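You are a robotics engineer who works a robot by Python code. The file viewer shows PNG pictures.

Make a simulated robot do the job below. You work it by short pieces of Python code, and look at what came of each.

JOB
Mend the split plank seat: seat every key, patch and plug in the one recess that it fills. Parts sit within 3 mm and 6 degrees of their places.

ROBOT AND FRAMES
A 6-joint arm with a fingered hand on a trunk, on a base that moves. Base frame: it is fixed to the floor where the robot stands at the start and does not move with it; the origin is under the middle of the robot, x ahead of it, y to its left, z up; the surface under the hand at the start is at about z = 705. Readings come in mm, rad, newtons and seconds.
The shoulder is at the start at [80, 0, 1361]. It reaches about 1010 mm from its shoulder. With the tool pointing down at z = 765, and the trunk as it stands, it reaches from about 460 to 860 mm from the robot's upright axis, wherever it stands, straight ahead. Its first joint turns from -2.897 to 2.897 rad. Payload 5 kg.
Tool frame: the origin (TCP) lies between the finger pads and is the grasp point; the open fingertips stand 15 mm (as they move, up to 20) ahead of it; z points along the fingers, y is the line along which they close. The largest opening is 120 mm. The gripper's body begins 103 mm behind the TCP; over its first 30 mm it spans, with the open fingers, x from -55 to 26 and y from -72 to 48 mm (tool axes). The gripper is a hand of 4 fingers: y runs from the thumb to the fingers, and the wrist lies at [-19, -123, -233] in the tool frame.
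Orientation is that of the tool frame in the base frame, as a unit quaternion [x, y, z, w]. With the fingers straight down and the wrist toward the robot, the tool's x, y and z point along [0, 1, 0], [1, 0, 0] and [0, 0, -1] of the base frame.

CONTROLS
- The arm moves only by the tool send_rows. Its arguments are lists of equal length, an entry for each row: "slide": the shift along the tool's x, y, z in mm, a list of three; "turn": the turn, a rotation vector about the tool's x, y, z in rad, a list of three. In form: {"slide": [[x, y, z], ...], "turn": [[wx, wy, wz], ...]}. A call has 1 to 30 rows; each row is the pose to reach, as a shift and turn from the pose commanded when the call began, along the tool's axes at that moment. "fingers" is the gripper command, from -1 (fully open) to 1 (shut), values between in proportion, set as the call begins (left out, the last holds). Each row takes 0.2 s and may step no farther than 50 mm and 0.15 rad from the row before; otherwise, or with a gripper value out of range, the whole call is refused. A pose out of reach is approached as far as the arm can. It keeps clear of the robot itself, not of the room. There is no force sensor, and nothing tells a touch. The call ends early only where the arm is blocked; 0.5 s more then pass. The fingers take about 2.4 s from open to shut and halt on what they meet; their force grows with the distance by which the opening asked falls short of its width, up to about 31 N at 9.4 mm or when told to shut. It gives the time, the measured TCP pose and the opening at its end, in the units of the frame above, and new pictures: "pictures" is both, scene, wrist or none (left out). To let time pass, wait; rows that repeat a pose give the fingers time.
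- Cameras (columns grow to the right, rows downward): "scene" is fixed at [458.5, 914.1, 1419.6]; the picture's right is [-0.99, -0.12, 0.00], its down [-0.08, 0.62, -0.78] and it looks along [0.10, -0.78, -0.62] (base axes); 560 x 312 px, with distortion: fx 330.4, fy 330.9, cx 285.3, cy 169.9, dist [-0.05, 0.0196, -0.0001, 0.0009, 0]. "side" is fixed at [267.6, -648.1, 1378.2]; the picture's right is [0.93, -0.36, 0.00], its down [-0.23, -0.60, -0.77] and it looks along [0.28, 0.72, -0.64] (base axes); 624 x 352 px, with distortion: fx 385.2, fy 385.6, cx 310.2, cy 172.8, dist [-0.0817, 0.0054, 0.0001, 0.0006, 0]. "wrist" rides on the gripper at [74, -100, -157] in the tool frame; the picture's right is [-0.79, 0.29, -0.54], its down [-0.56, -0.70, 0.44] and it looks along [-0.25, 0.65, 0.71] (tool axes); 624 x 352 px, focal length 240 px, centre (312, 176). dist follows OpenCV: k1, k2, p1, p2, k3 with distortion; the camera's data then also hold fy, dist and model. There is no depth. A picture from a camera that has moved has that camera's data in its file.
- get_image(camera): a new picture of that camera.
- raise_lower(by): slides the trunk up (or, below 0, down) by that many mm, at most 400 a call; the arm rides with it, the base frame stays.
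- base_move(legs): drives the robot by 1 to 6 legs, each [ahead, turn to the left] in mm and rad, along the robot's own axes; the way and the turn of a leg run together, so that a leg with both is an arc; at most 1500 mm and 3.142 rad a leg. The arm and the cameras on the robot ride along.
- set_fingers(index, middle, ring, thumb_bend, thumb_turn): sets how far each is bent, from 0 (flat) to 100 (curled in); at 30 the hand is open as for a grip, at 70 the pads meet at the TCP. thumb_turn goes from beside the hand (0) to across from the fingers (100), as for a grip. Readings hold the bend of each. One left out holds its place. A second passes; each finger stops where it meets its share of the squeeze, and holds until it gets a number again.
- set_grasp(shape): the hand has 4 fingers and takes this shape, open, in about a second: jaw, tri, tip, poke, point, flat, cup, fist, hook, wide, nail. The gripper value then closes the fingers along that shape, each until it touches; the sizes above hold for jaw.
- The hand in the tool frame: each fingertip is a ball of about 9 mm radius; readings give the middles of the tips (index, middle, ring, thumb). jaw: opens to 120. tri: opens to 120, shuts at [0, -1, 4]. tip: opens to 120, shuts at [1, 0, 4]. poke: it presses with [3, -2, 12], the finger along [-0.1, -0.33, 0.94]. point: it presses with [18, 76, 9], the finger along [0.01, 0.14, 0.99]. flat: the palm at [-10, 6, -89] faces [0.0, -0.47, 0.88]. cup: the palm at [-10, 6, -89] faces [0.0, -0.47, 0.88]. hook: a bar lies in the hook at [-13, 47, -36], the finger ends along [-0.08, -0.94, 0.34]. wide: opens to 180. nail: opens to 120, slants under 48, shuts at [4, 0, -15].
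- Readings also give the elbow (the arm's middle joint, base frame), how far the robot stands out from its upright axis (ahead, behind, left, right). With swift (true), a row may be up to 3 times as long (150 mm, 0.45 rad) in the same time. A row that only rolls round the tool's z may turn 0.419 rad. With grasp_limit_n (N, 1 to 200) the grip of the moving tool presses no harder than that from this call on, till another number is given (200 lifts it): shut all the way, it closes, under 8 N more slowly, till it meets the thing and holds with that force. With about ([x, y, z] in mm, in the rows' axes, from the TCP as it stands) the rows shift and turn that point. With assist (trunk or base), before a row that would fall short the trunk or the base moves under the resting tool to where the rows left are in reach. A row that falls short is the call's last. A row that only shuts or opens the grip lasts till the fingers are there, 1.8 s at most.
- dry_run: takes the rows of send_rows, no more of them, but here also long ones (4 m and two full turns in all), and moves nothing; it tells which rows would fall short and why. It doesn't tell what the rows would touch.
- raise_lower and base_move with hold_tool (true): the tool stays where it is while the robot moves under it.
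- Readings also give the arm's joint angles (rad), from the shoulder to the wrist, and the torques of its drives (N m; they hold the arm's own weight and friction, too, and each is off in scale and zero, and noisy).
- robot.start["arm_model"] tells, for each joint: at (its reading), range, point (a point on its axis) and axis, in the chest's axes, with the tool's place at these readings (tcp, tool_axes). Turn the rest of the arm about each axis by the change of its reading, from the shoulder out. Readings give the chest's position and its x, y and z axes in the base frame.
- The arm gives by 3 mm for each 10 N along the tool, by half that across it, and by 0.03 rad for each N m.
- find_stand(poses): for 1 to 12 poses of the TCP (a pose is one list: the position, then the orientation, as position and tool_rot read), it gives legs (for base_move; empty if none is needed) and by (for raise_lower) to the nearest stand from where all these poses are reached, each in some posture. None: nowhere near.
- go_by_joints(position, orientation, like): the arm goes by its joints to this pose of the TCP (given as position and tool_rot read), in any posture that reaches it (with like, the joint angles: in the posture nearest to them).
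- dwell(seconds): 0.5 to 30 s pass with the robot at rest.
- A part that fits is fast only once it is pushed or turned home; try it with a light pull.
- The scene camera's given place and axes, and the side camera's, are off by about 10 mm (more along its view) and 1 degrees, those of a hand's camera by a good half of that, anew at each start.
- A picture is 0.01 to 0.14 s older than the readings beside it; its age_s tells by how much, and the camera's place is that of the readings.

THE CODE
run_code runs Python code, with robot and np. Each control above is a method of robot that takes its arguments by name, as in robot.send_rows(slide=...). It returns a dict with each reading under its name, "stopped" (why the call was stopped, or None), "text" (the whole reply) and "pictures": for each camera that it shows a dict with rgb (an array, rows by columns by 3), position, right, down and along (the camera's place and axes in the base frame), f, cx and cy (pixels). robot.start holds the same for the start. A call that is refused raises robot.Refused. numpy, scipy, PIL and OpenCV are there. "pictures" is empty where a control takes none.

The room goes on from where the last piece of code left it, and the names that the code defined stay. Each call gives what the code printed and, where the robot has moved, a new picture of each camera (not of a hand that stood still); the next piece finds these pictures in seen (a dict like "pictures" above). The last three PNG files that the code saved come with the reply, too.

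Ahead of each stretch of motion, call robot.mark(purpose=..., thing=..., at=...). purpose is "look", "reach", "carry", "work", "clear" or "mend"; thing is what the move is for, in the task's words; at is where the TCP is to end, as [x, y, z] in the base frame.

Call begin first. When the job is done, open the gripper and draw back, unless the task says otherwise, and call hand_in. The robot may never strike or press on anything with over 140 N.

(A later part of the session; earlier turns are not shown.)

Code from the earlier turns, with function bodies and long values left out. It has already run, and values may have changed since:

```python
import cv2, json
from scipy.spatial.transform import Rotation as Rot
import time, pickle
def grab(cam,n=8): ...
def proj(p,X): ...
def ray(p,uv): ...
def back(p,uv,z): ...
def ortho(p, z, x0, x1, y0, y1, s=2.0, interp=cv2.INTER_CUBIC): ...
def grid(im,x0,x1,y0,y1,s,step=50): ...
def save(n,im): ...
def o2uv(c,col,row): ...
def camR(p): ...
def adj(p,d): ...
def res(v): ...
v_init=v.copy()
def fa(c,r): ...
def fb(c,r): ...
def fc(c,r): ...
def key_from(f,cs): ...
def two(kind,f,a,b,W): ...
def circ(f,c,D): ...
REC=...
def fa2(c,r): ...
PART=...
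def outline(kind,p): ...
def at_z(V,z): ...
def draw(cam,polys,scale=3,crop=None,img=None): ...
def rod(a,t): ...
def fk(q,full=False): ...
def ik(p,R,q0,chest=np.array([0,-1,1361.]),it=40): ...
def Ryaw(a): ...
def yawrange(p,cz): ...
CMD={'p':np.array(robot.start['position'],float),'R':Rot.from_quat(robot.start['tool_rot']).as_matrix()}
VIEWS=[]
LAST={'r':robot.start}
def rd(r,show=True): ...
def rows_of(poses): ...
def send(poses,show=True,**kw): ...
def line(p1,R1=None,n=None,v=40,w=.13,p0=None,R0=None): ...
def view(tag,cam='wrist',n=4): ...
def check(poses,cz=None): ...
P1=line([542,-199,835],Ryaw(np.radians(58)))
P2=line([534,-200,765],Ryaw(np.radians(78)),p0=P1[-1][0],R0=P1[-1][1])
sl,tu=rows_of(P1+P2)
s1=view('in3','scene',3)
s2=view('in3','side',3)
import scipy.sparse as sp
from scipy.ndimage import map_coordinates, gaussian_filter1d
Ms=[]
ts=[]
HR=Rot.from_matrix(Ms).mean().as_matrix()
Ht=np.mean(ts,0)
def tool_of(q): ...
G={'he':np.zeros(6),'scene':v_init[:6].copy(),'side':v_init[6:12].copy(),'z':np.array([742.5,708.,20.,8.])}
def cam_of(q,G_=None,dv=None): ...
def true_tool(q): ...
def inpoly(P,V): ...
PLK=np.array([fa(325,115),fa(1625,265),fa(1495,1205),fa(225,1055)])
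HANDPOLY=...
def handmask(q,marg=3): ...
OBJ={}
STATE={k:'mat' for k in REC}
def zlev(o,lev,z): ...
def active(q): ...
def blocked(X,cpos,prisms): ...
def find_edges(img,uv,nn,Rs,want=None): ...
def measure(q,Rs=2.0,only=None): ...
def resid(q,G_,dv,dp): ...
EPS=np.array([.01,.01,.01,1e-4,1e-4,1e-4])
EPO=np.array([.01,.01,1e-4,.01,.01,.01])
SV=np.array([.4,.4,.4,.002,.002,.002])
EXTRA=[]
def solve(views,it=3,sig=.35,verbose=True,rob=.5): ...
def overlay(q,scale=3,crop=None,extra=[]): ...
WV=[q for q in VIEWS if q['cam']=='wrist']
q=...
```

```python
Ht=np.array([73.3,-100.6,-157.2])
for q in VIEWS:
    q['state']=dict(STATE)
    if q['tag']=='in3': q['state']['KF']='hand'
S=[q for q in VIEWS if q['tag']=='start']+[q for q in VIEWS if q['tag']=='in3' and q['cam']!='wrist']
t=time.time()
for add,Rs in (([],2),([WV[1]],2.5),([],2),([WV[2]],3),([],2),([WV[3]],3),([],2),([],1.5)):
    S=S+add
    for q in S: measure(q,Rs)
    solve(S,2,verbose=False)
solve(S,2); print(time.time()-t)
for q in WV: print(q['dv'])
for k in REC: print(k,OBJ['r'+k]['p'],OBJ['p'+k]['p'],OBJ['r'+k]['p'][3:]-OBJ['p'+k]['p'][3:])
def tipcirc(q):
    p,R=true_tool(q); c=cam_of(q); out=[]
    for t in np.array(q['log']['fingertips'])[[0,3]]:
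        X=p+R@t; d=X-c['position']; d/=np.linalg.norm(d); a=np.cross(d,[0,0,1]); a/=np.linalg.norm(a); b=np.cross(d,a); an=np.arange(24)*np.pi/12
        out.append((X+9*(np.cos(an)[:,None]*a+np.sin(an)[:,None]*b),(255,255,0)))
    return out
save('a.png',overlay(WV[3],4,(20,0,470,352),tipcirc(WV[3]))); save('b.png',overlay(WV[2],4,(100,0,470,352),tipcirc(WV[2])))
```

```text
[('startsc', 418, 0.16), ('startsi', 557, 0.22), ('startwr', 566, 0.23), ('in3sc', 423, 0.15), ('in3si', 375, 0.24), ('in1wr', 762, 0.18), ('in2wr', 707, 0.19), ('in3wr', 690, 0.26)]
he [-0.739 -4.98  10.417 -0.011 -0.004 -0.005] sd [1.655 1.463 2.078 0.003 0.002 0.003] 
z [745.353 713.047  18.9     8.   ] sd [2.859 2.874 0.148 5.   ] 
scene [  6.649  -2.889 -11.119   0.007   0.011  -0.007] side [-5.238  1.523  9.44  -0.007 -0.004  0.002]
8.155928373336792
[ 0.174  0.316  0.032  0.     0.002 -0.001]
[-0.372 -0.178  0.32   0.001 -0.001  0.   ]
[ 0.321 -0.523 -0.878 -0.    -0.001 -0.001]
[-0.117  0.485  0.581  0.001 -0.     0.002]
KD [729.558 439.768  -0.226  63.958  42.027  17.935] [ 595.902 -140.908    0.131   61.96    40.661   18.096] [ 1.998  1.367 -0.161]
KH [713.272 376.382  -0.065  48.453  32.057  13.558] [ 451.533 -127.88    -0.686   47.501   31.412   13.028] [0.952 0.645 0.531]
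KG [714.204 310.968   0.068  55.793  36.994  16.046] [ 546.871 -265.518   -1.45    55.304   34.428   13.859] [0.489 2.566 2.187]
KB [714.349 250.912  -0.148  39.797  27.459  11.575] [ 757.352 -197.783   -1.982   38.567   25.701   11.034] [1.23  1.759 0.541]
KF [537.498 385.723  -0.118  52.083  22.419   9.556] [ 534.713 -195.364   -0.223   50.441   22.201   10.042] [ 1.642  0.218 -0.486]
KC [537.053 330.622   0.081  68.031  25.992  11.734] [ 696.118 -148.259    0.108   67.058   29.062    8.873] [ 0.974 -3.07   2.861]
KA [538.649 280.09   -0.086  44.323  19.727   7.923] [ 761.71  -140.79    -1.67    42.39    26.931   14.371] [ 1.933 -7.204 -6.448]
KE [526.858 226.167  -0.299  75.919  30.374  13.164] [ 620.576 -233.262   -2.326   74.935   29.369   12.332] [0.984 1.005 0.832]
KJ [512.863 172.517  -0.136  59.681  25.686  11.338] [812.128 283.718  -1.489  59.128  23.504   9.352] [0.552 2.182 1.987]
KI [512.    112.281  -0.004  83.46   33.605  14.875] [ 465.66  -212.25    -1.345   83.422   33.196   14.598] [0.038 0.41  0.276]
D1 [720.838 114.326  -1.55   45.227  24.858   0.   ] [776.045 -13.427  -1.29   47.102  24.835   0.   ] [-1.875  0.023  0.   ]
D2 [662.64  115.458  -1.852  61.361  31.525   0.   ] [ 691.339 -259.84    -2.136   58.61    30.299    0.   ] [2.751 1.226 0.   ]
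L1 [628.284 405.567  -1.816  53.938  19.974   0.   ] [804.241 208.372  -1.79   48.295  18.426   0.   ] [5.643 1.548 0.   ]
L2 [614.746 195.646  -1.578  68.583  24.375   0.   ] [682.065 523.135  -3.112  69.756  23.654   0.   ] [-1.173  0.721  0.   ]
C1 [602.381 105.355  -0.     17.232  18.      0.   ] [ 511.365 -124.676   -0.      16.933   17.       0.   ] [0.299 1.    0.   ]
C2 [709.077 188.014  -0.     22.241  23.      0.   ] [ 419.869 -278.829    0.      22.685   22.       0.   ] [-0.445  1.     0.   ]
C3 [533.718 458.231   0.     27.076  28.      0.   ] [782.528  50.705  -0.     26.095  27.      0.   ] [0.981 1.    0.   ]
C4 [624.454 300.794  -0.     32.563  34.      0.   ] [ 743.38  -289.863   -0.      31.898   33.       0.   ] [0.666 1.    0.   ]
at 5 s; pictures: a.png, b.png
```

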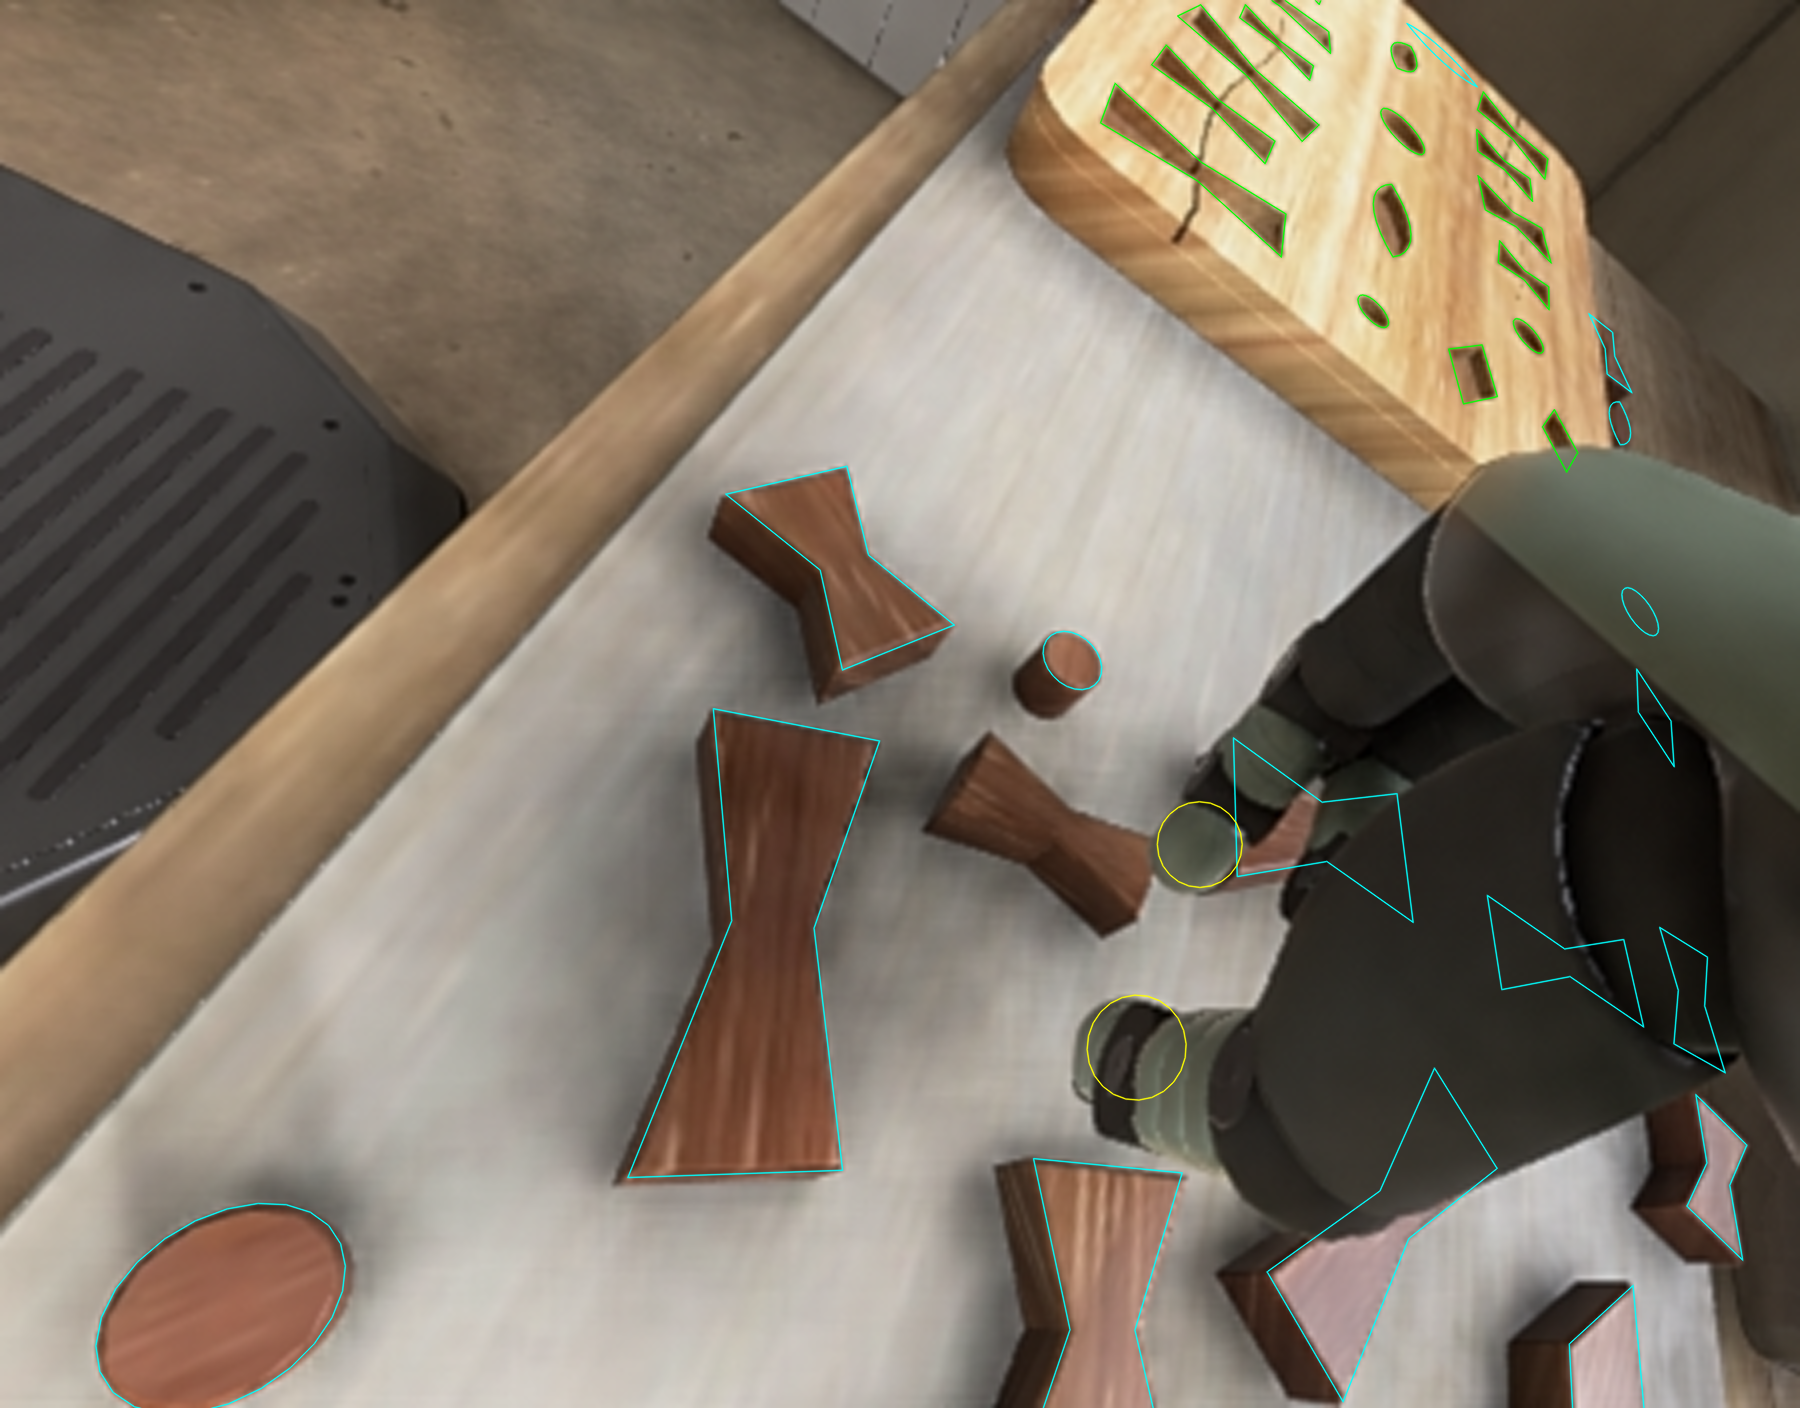

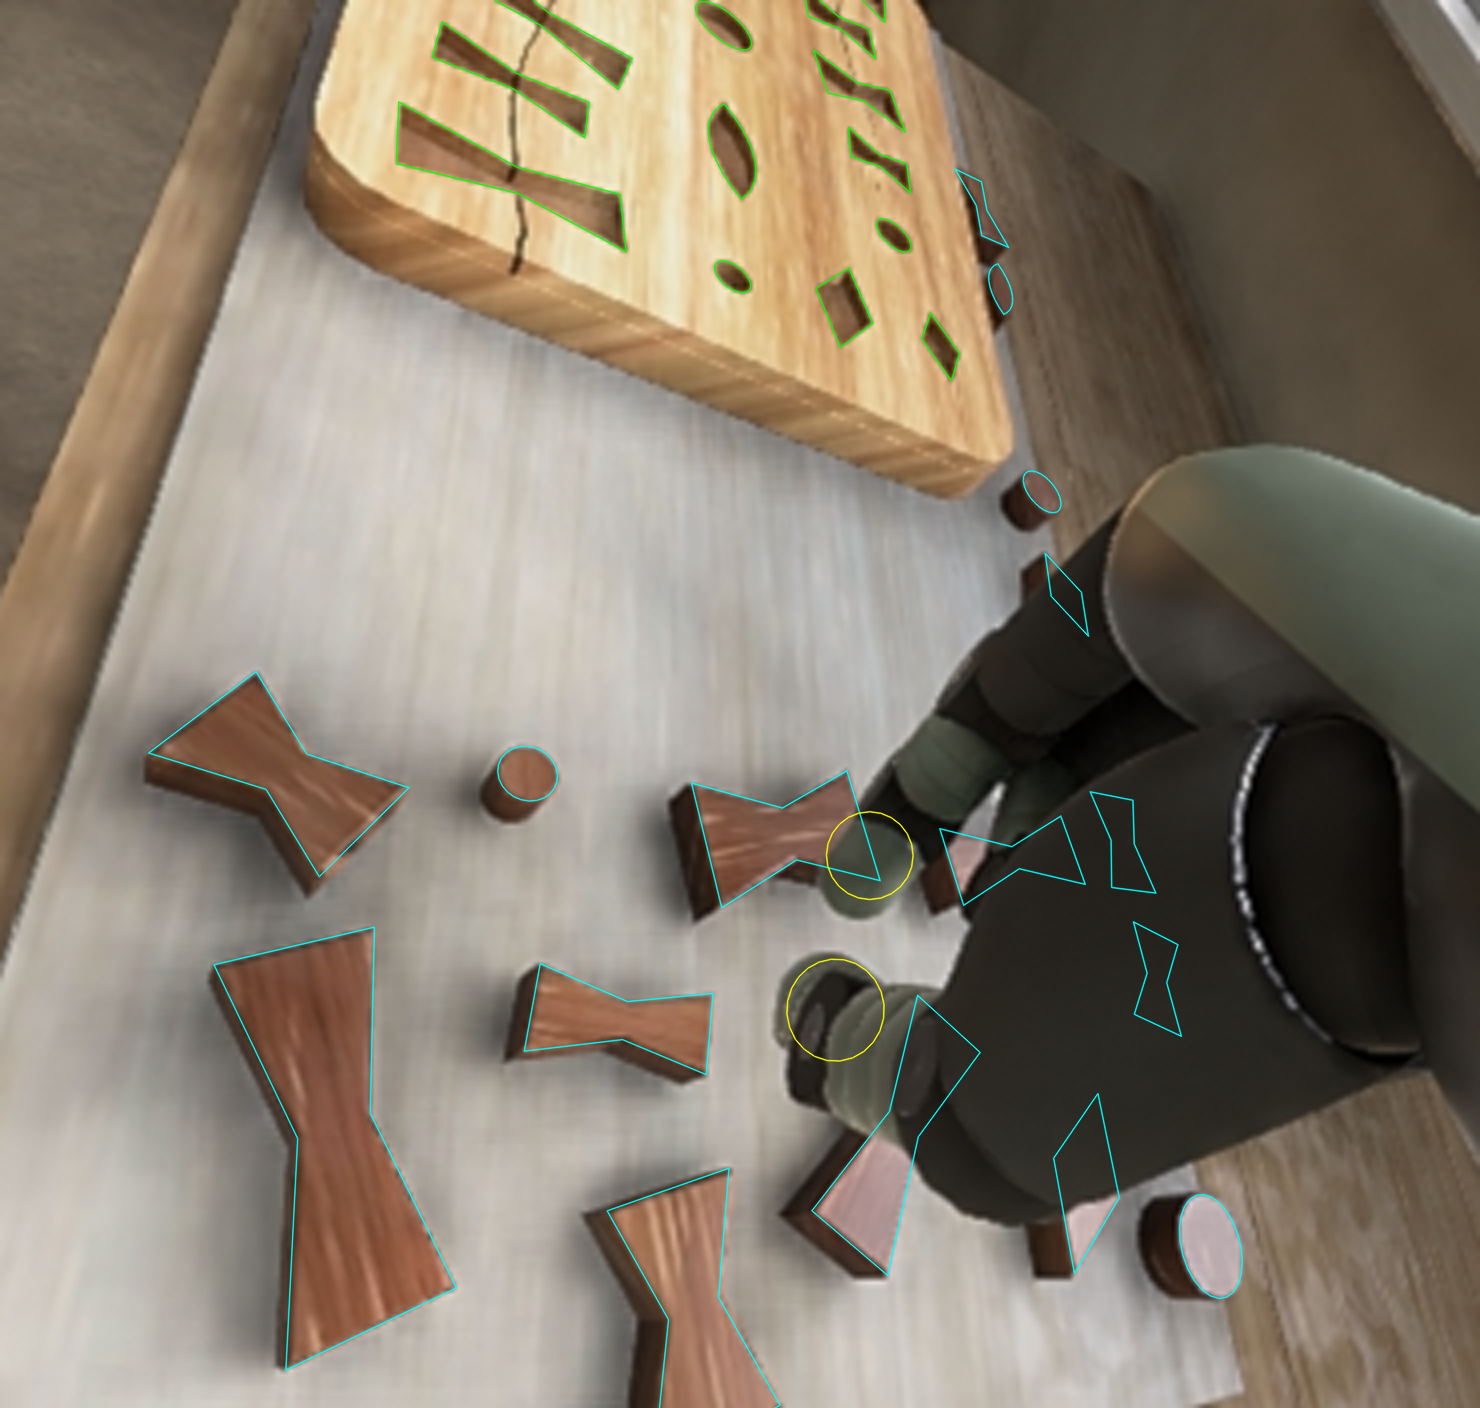

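```python
def tipcirc(q,idx=(0,3),rad=9):
    if q['cam']=='wrist': p,R=true_tool(q)
    else: p,R=np.array(q['log']['position']),Rot.from_quat(q['log']['tool_rot']).as_matrix()
    c=cam_of(q); out=[]
    for t in np.array(q['log']['fingertips'])[list(idx)]:
        X=p+R@t; d=X-c['position']; d/=np.linalg.norm(d); a=np.cross(d,[0,0,1]); a/=np.linalg.norm(a); b=np.cross(d,a); an=np.arange(24)*np.pi/12
        out.append((X+rad*(np.cos(an)[:,None]*a+np.sin(an)[:,None]*b),(255,255,0)))
    return out
def tile(q,X,half,scale,pl):
    c=cam_of(q); u=np.round(proj(c,X)).astype(int); H,W=q['rgb'].shape[:2]; x0=int(np.clip(u[0]-half,0,W-2*half)); y0=int(np.clip(u[1]-half,0,H-2*half))
    im=draw(c,pl,scale,(x0,y0,x0+2*half,y0+2*half),img=255*(np.clip(q['rgb'],0,255)/255)**.75); cv2.putText(im,f"{q['tag']} {q['cam']} {x0},{y0}",(3,14),0,.5,(255,0,0),1); return im
def sheet(ts,n):
    while len(ts)%n: ts.append(np.zeros_like(ts[0]))
    return np.vstack([np.hstack(ts[i:i+n]) for i in range(0,len(ts),n)])
for cam,fn in(('wrist','a'),('side','b'),('scene','c')):
    ts=[]
    for i in(0,3):
        for q in VIEWS:
            if q['cam']==cam:
                pl=tipcirc(q,(0,1,2,3) if q['tag']=='start' else (0,3)); X=tipcirc(q,(i,))[0][0].mean(0); ts.append(tile(q,X,*((22,10) if cam=='wrist' else (14,16)),pl))
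    save(fn+'.png',sheet(ts,4))
```

```text
at 5 s; pictures: a.png, b.png, c.png
```

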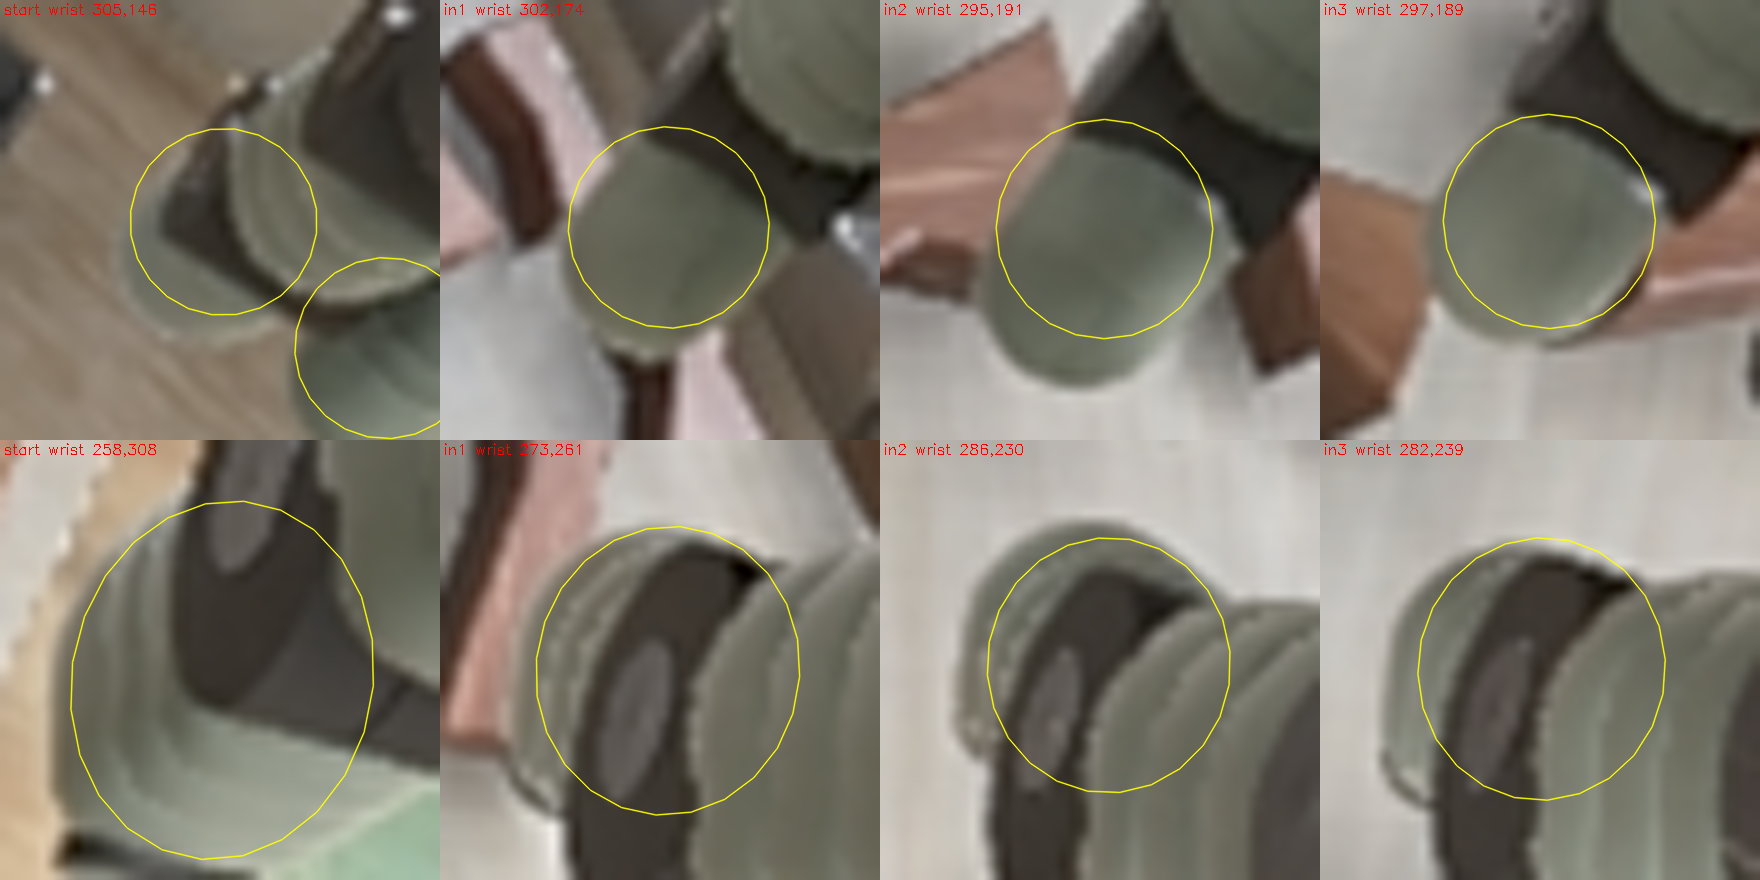

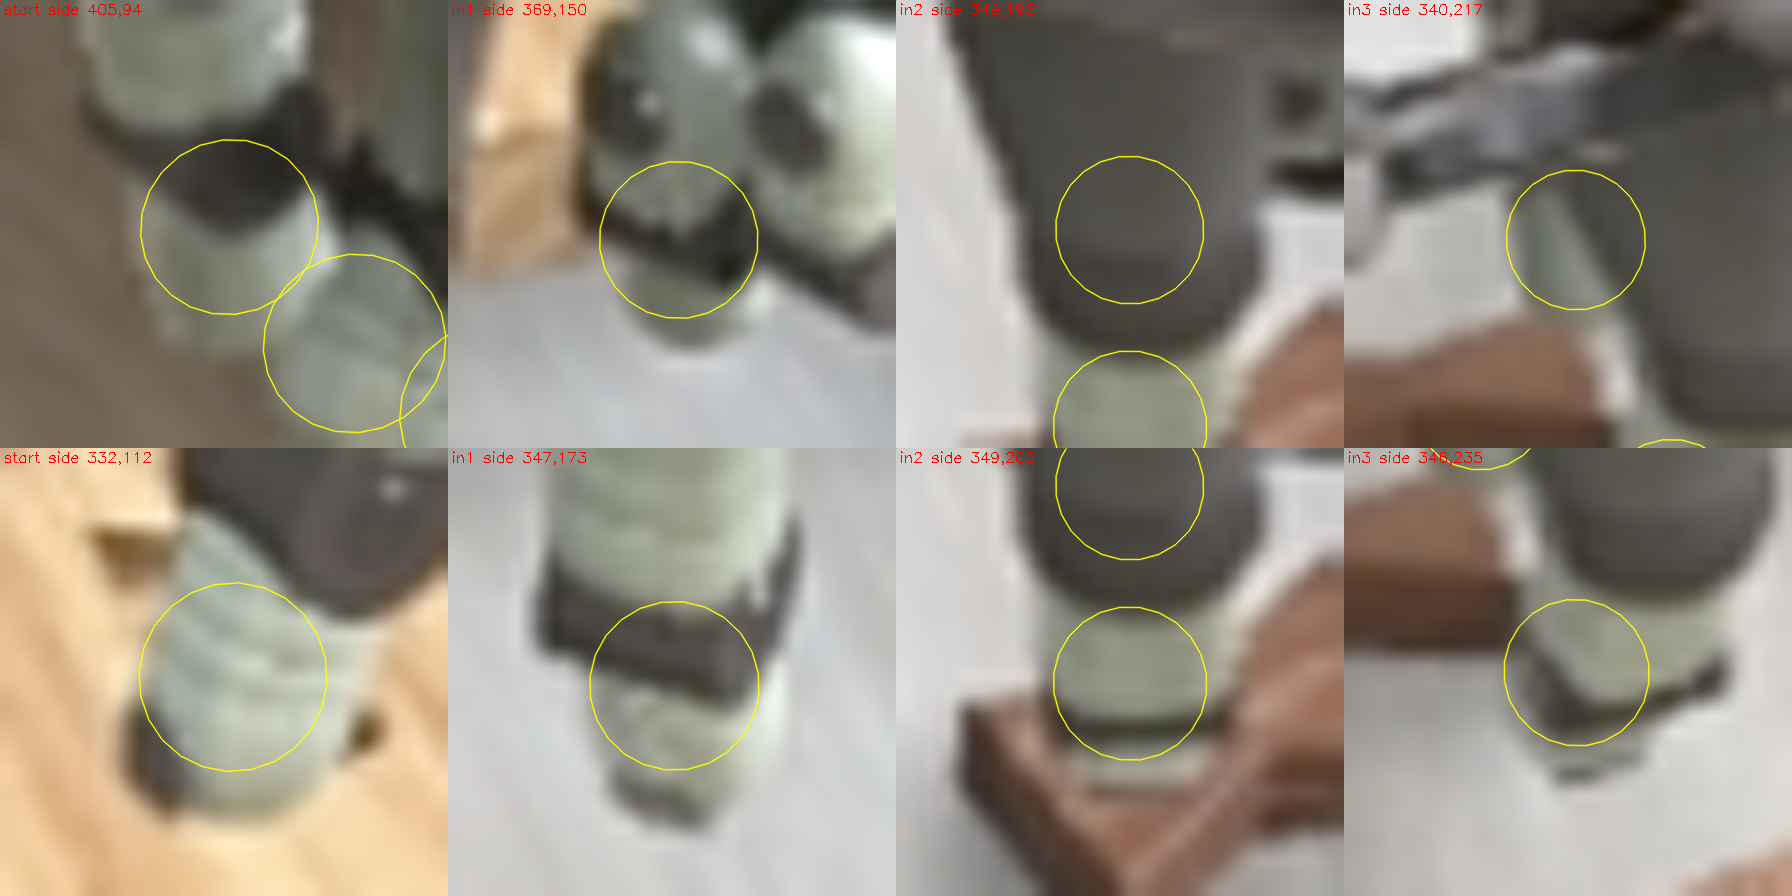

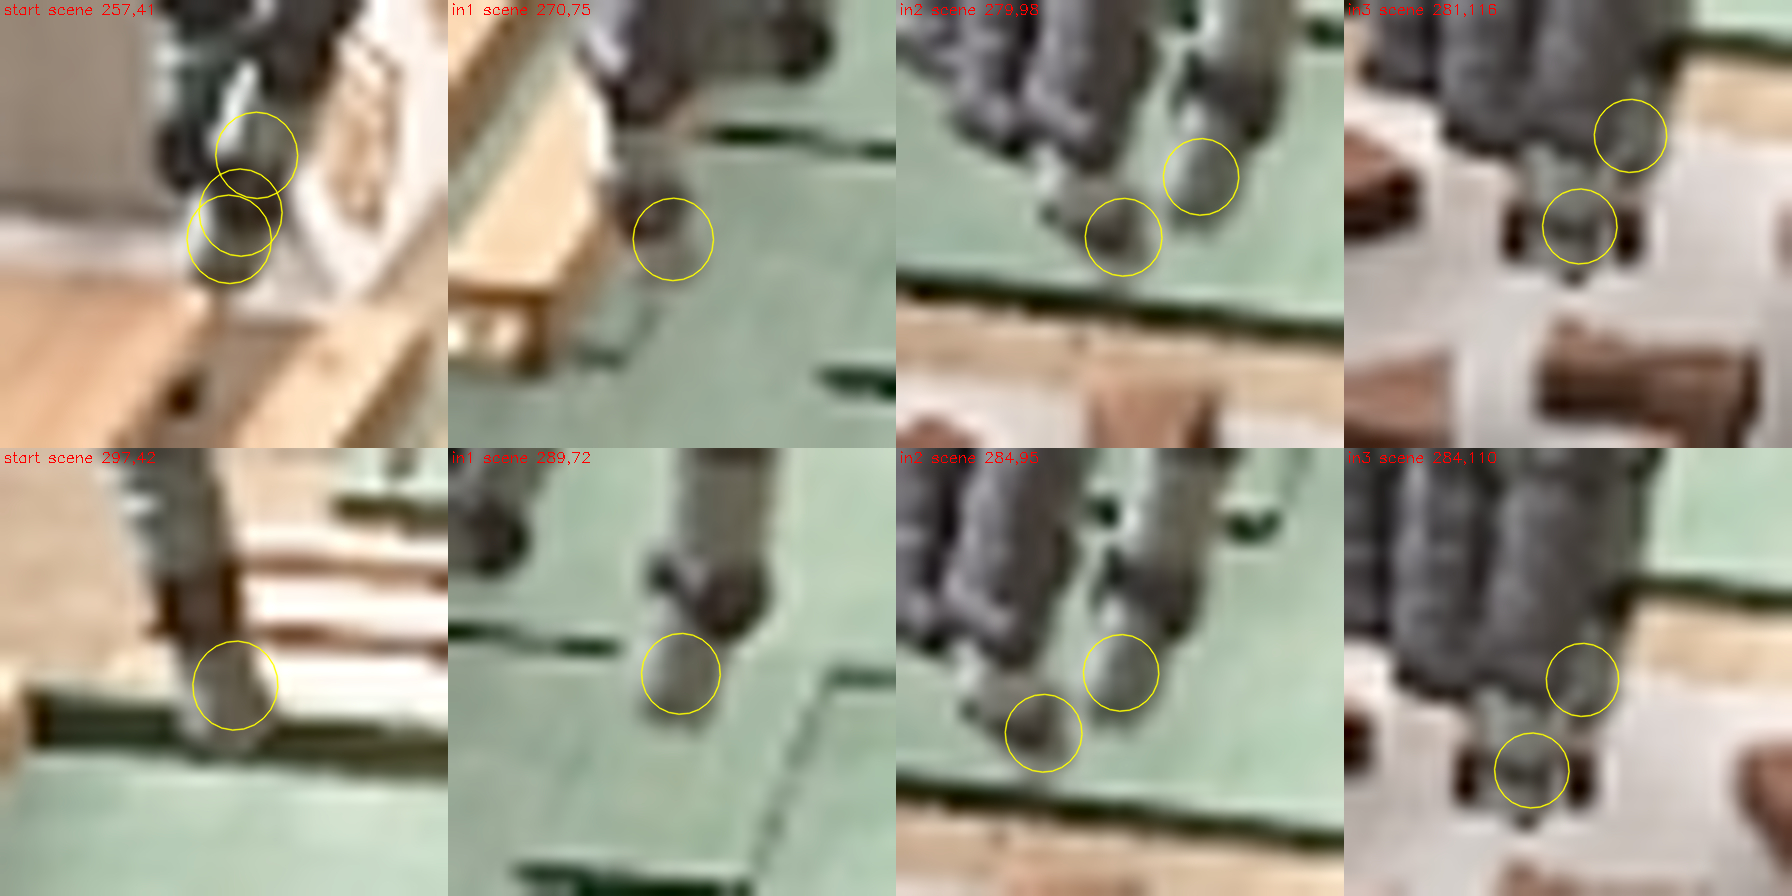

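```python
def dimoff(kind,p):
    L,W,w=p[3:6]
    if kind=='key':
        a=np.arctan2(W-w,L); return np.array([2,2/np.cos(a)+2*np.tan(a),2/np.cos(a)])
    if kind=='dia':
        a=np.arctan2(W,L); return np.array([2/np.sin(a),2/np.cos(a),0])
    if kind=='lens':
        R=(L*L/4+W*W/4)/W; return np.array([2/(L/2/R),2,0])
    return np.array([2,2,0.])
G['z']=np.r_[G['z'][:4],0.,0.4]  # + bottom inset, clearance a side
def resid(q,G_,dv,dp):
    c=cam_of(q,G_,dv); Xs=[]
    for n,r in q['M']:
        o=OBJ[n]; p=o['p']+dp; V=outline(o['kind'],p); i=r[:,0].astype(int); j=(i+1)%len(V); P=V[i]+(V[j]-V[i])*r[:,1,None]
        if o['type']=='part':
            e=V[j]-V[i]; P=P-(r[:,2]*G_['z'][4]/np.linalg.norm(e,axis=1))[:,None]*np.c_[e[:,1],-e[:,0]]
        Xs.append(np.c_[P,np.where(r[:,2]==0,zlev(o,0,G_['z']),zlev(o,1,G_['z']))])
    r=np.concatenate([r for n,r in q['M']]); return ((proj(c,np.concatenate(Xs))-r[:,3:5])*r[:,5:7]).sum(1)
ZHE=[1.3,.2]; TIE=[.25]
def solve(views,it=3,sig=.35,verbose=True,rob=.5):
    views=[q for q in views if q.get('M')]; on=list(OBJ); oi={n:24+6*i for i,n in enumerate(on)}; v0=24+6*len(on); N=v0+6*len(views); gi={'he':0,'scene':6,'side':12,'z':18}
    for _ in range(it):
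        H=np.zeros((N,N)); b=np.zeros(N); rms=[]
        for vi,q in enumerate(views):
            dv=q.setdefault('dv',np.zeros(6)); Z=np.zeros(6); r0=resid(q,G,dv,Z); n=len(r0); J=[];cols=[]
            key='he' if q['cam']=='wrist' else q['cam']
            for kk,ee in((key,EPS),('z',[.01]*5)):
                for k,e in enumerate(ee):
                    G2=dict(G); G2[kk]=G[kk].copy(); G2[kk][k]+=e; J.append((resid(q,G2,dv,Z)-r0)/e); cols.append(np.full(n,gi[kk]+k))
            ob=np.concatenate([np.full(len(r),oi[nm]) for nm,r in q['M']])
            for k in range(6):
                e=np.eye(6)[k]; J.append((resid(q,G,dv,e*EPO)-r0)/EPO[k]); cols.append(ob+k)
                if q['cam']=='wrist': J.append((resid(q,G,dv+e*EPS,Z)-r0)/EPS[k]); cols.append(np.full(n,v0+6*vi+k))
            w0=np.concatenate([r[:,7] for nm,r in q['M']]); w=w0/sig/np.sqrt(1+(r0/rob)**2)
            Js=sp.csr_matrix((np.concatenate([j*w for j in J]),(np.tile(np.arange(n),len(J)),np.concatenate(cols))),shape=(n,N))
            H+=(Js.T@Js).toarray(); b-=Js.T@(r0*w); rms.append((q['tag']+q['cam'][:2],n,round(float(np.median(np.abs(r0))*1.48),2)))
        def prior(i,x,s): H[i,i]+=1/s**2; b[i]-=x/s**2
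        def lin(ii,cc,x,s):
            cc=np.array(cc,float); H[np.ix_(ii,ii)]+=np.outer(cc,cc)/s**2; b[ii]-=cc*x/s**2
        for k in range(6):
            prior(k,G['he'][k],(4,4,7,.007,.007,.007)[k]); prior(6+k,G['scene'][k],(8,8,14,.015,.015,.015)[k]); prior(12+k,G['side'][k],(8,8,14,.015,.015,.015)[k])
        for k,(x,s) in enumerate(((750,50),(715,50),(20,10),(8,5),(0,1),(.4,1))): prior(18+k,G['z'][k]-x,s)
        lin([0,1,2],HR[2],HR[2]@G['he'][:3]-ZHE[0],ZHE[1])
        for n_,i in oi.items():
            o=OBJ[n_]
            for k in range(6): prior(i+k,o['p'][k]-o['p0'][k],(20,20,.3,5,5,3)[k] if not(o['kind']=='circ' and k==2) else .001)
            if o['type']!='rec':
                ro=OBJ['r'+o['name']]; do=dimoff(ro['kind'],ro['p']); j=oi['r'+o['name']]
                for k in range(dict(key=3,dia=2,lens=2,circ=1)[o['kind']]): lin([j+3+k,i+3+k,23],[1,-1,-do[k]],ro['p'][3+k]-o['p'][3+k]-do[k]*G['z'][5],TIE[0])
        for vi,q in enumerate(views):
            for k in range(6): prior(v0+6*vi+k,q['dv'][k],SV[k])
        d=np.linalg.solve(H,b)
        for kk in gi: G[kk]=G[kk]+d[gi[kk]:gi[kk]+len(G[kk])]
        for n_,i in oi.items(): OBJ[n_]['p']=OBJ[n_]['p']+d[i:i+6]
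        for vi,q in enumerate(views): q['dv']=q['dv']+d[v0+6*vi:v0+6*vi+6]
    if verbose:
        sd=np.sqrt(np.diag(np.linalg.inv(H))); print(rms[-12:]); print('he',G['he'],'sd',sd[:6],'\nz',G['z'],'sd',sd[18:24],'\nscene',G['scene'],'side',G['side'])
solve(S,3,verbose=False)
# the shifted key as a new object
q=WV[3]; c=cam_of(q); zt=G['z'][1]+G['z'][2]
cs=[back(c,np.array([20+(x+.5)/4-.5,(y+.5)/4-.5]),zt)[:2] for x,y in((990,732),(950,805),(1140,915))]; print(cs)
ctr=(cs[0]+cs[2])/2; d=cs[2]-cs[1]
old=OBJ['pKF']; OBJ['oKF']=dict(old,type='part',name='KF')
for v_ in VIEWS:
    if v_.get('M'): v_['M']=[(('oKF' if n=='pKF' else n),r) for n,r in v_['M']]
OBJ['pKF']=dict(kind='key',type='part',name='KF',p=np.r_[ctr,np.arctan2(d[1],d[0]),old['p'][3:]]); OBJ['pKF']['p0']=OBJ['pKF']['p'].copy(); print(OBJ['pKF']['p'])
def active(q):
    st=q.setdefault('state',dict(STATE)); out=[]
    for n,o in OBJ.items():
        s=st[o['name']]
        if o['type']=='rec' and s not in('seat','rim'): out.append(n)
        if n[0]=='p' and s=='mat': out.append(n)
        if n[0]=='o' and s==n: out.append(n)
        if o['type']=='seat' and s=='seat': out.append(n)
    return out
for v_ in VIEWS: v_['state']['KF']='mat' if v_['tag']=='in3' else 'oKF'
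for Rs in(2.5,2,1.5,1.5):
    for v_ in S: measure(v_,Rs)
    solve(S,2,verbose=Rs==1.5)
for k in REC: print(k,OBJ['r'+k]['p'],OBJ['p'+k]['p'],OBJ['r'+k]['p'][3:]-OBJ['p'+k]['p'][3:])
print(OBJ['oKF']['p'])
save('a.png',overlay(WV[3],8,(180,130,350,300),tipcirc(WV[3])))
```

```text
[array([ 495.66 , -154.894]), array([ 491.446, -176.214]), array([ 541.903, -184.723])]
[ 518.782 -169.808   -0.167   50.322   22.115    9.959]
[('startsc', 415, 0.21), ('startsi', 549, 0.22), ('startwr', 567, 0.22), ('in3sc', 423, 0.21), ('in3si', 374, 0.23), ('in1wr', 750, 0.19), ('in2wr', 701, 0.2), ('in3wr', 746, 0.25)]
he [ 1.766 -6.698  7.331 -0.011 -0.004 -0.005] sd [0.607 0.724 0.496 0.003 0.002 0.003] 
z [749.894 718.29   18.213   8.     -0.261   0.244] sd [0.721 0.766 0.208 5.    0.086 0.06 ] 
scene [  5.55   -4.294 -11.727   0.009   0.012  -0.007] side [-4.821 -1.288  7.322 -0.007 -0.004  0.002]
[('startsc', 414, 0.21), ('startsi', 550, 0.22), ('startwr', 566, 0.22), ('in3sc', 422, 0.2), ('in3si', 375, 0.23), ('in1wr', 750, 0.19), ('in2wr', 701, 0.2), ('in3wr', 746, 0.25)]
he [ 1.814 -6.664  7.346 -0.011 -0.004 -0.005] sd [0.606 0.724 0.496 0.003 0.002 0.003] 
z [749.905 718.307  18.207   8.     -0.264   0.248] sd [0.721 0.766 0.208 5.    0.086 0.06 ] 
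scene [  5.385  -4.207 -11.74    0.009   0.012  -0.007] side [-4.7   -1.174  7.358 -0.007 -0.004  0.002]
KD [728.999 439.374  -0.23   62.548  41.415  18.508] [ 595.94  -141.061    0.131   61.997   40.709   17.996] [0.551 0.705 0.512]
KH [713.048 376.057  -0.066  47.914  32.022  13.515] [ 451.666 -128.061   -0.686   47.404   31.303   12.985] [0.511 0.719 0.53 ]
KG [714.201 311.165   0.07   55.699  35.115  14.495] [ 547.025 -265.552   -1.448   55.219   34.373   13.932] [0.48  0.741 0.563]
KB [714.304 250.81   -0.146  39.555  27.132  11.646] [ 757.197 -197.836   -1.981   38.99    26.367   11.09 ] [0.566 0.765 0.556]
KF [537.607 385.559  -0.125  50.889  22.33    9.725] [ 518.629 -169.783   -0.183   50.475   21.455    8.928] [0.414 0.875 0.797]
KC [537.472 330.313   0.085  67.617  28.585  10.344] [ 696.059 -148.296    0.104   67.096   27.982    9.828] [0.521 0.603 0.516]
KA [538.626 279.821  -0.095  42.887  21.118   9.518] [ 759.87  -140.178   -1.551   42.374   20.517    9.062] [0.512 0.601 0.457]
KE [526.878 226.003  -0.299  75.633  30.181  13.123] [ 620.601 -233.303   -2.326   75.053   29.474   12.552] [0.58  0.707 0.571]
KJ [512.872 172.313  -0.135  59.672  25.709  11.312] [811.237 283.327  -1.473  59.179  25.071  10.787] [0.493 0.638 0.526]
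KI [512.066 112.058  -0.003  83.607  33.739  14.822] [ 465.94  -212.371   -1.347   83.305   33.206   14.316] [0.302 0.533 0.506]
D1 [720.867 114.179  -1.549  45.537  24.917   0.   ] [775.39  -12.825  -1.334  44.52   24.375   0.   ] [1.017 0.542 0.   ]
D2 [662.615 115.162  -1.853  60.767  31.309   0.   ] [ 691.227 -260.045   -2.135   59.624   30.639    0.   ] [1.143 0.67  0.   ]
L1 [628.268 405.285  -1.818  51.694  19.698   0.   ] [803.968 207.682  -1.797  50.937  19.177   0.   ] [0.757 0.521 0.   ]
L2 [614.743 195.522  -1.578  68.873  24.324   0.   ] [682.018 522.532  -3.117  68.091  23.825   0.   ] [0.782 0.499 0.   ]
C1 [602.397 105.192   0.     17.282  18.      0.   ] [ 511.49  -124.84     0.      16.855   17.       0.   ] [0.427 1.    0.   ]
C2 [709.117 187.924   0.     22.611  23.      0.   ] [ 419.994 -278.922    0.      22.445   22.       0.   ] [0.167 1.    0.   ]
C3 [534.108 458.016  -0.     26.806  28.      0.   ] [782.419  50.531   0.     26.294  27.      0.   ] [0.512 1.    0.   ]
C4 [624.461 300.661   0.     32.448  34.      0.   ] [ 743.228 -289.805   -0.      31.939   33.       0.   ] [0.51 1.   0.  ]
[ 534.889 -195.429   -0.221   50.299   21.94     9.506]
at 5 s; pictures: a.png
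```

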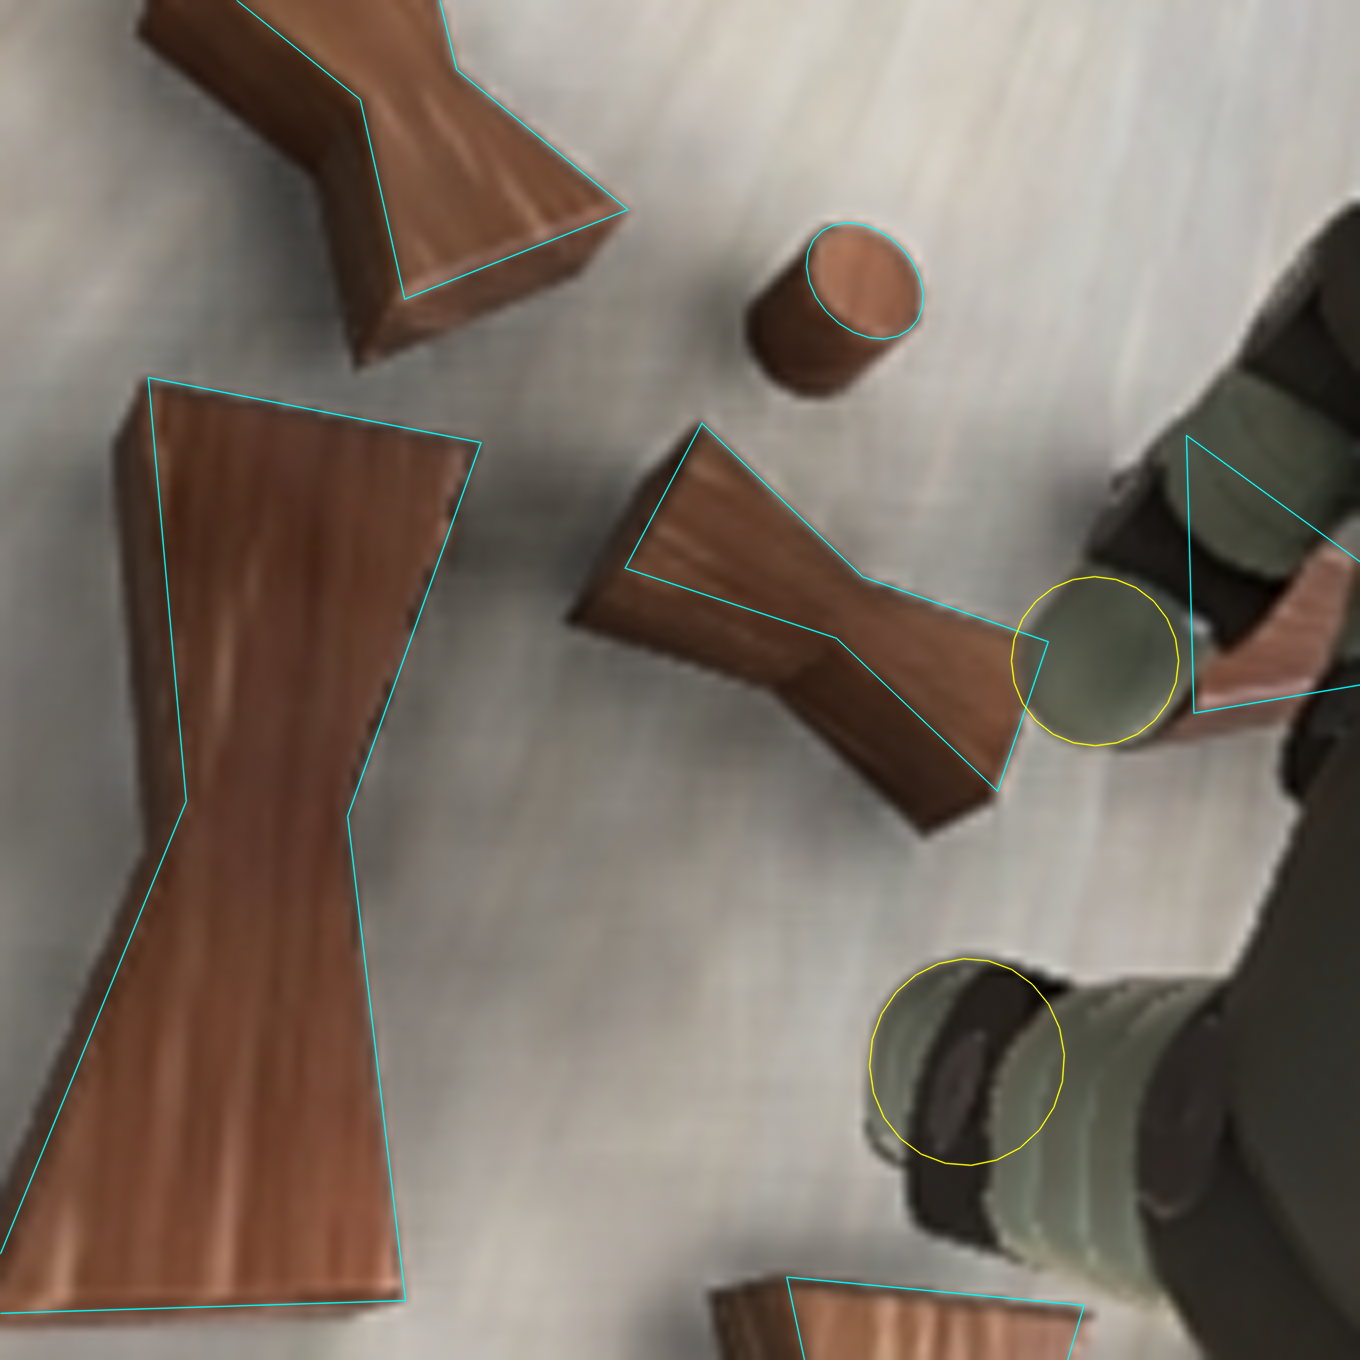

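```python
def ztop(): return G['z'][1]+G['z'][2]
o=OBJ['pKF']; yaw=o['p'][2]+np.pi/2; Rg=Ryaw(yaw); pg=np.r_[o['p'][:2],ztop()-.6]
robot.mark(purpose='reach',thing='slim butterfly key',at=pg.tolist())
p0=CMD['p']
send([(np.r_[(p0[:2]+pg[:2])/2,762],Rg),(np.r_[pg[:2],757],Rg),(np.r_[pg[:2],748],Rg),(pg+[0,0,3],Rg),(pg,Rg)])
q=view('KF_open'); 
def fitview(q,seq=(2.5,1.5,1.5),upd=True):
    if q not in S if False else all(q is not v for v in S): S.append(q)
    for Rs in seq:
        measure(q,Rs); solve(S,1,verbose=False)
    print('dv',q['dv'],'true tool',true_tool(q)[0], 'yaw',np.degrees(np.arctan2(true_tool(q)[1][1,1],true_tool(q)[1][0,1])))
fitview(q); print(OBJ['pKF']['p'])
save('a.png',overlay(q,8,(220,150,390,300),tipcirc(q)))
```

```text
t 6.6 pos [519.6, -171.2, 735.7] err [ 1.  -1.4 -0.2] rot err [-0.002 -0.002 -0.003] w 25.5 stop None 
   tips [[0.6, 21.6, 4.3], [-11.3, -4.2, -56.4], [-33.2, -7.8, -66.6], [-0.5, -23.8, 4.1]] q [0.595, 0.372, 0.0, 1.234, 0.609, -1.841, -1.883] chest [-0.7, -1.3, 1361.2]
dv [-0.164 -0.173 -0.376  0.002 -0.001  0.   ] true tool [ 518.351 -170.469  736.643] yaw 79.31132941138007
[ 518.275 -169.738   -0.186   50.526   21.382    8.716]
at 7 s; pictures: scene, wrist, side, a.png
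```

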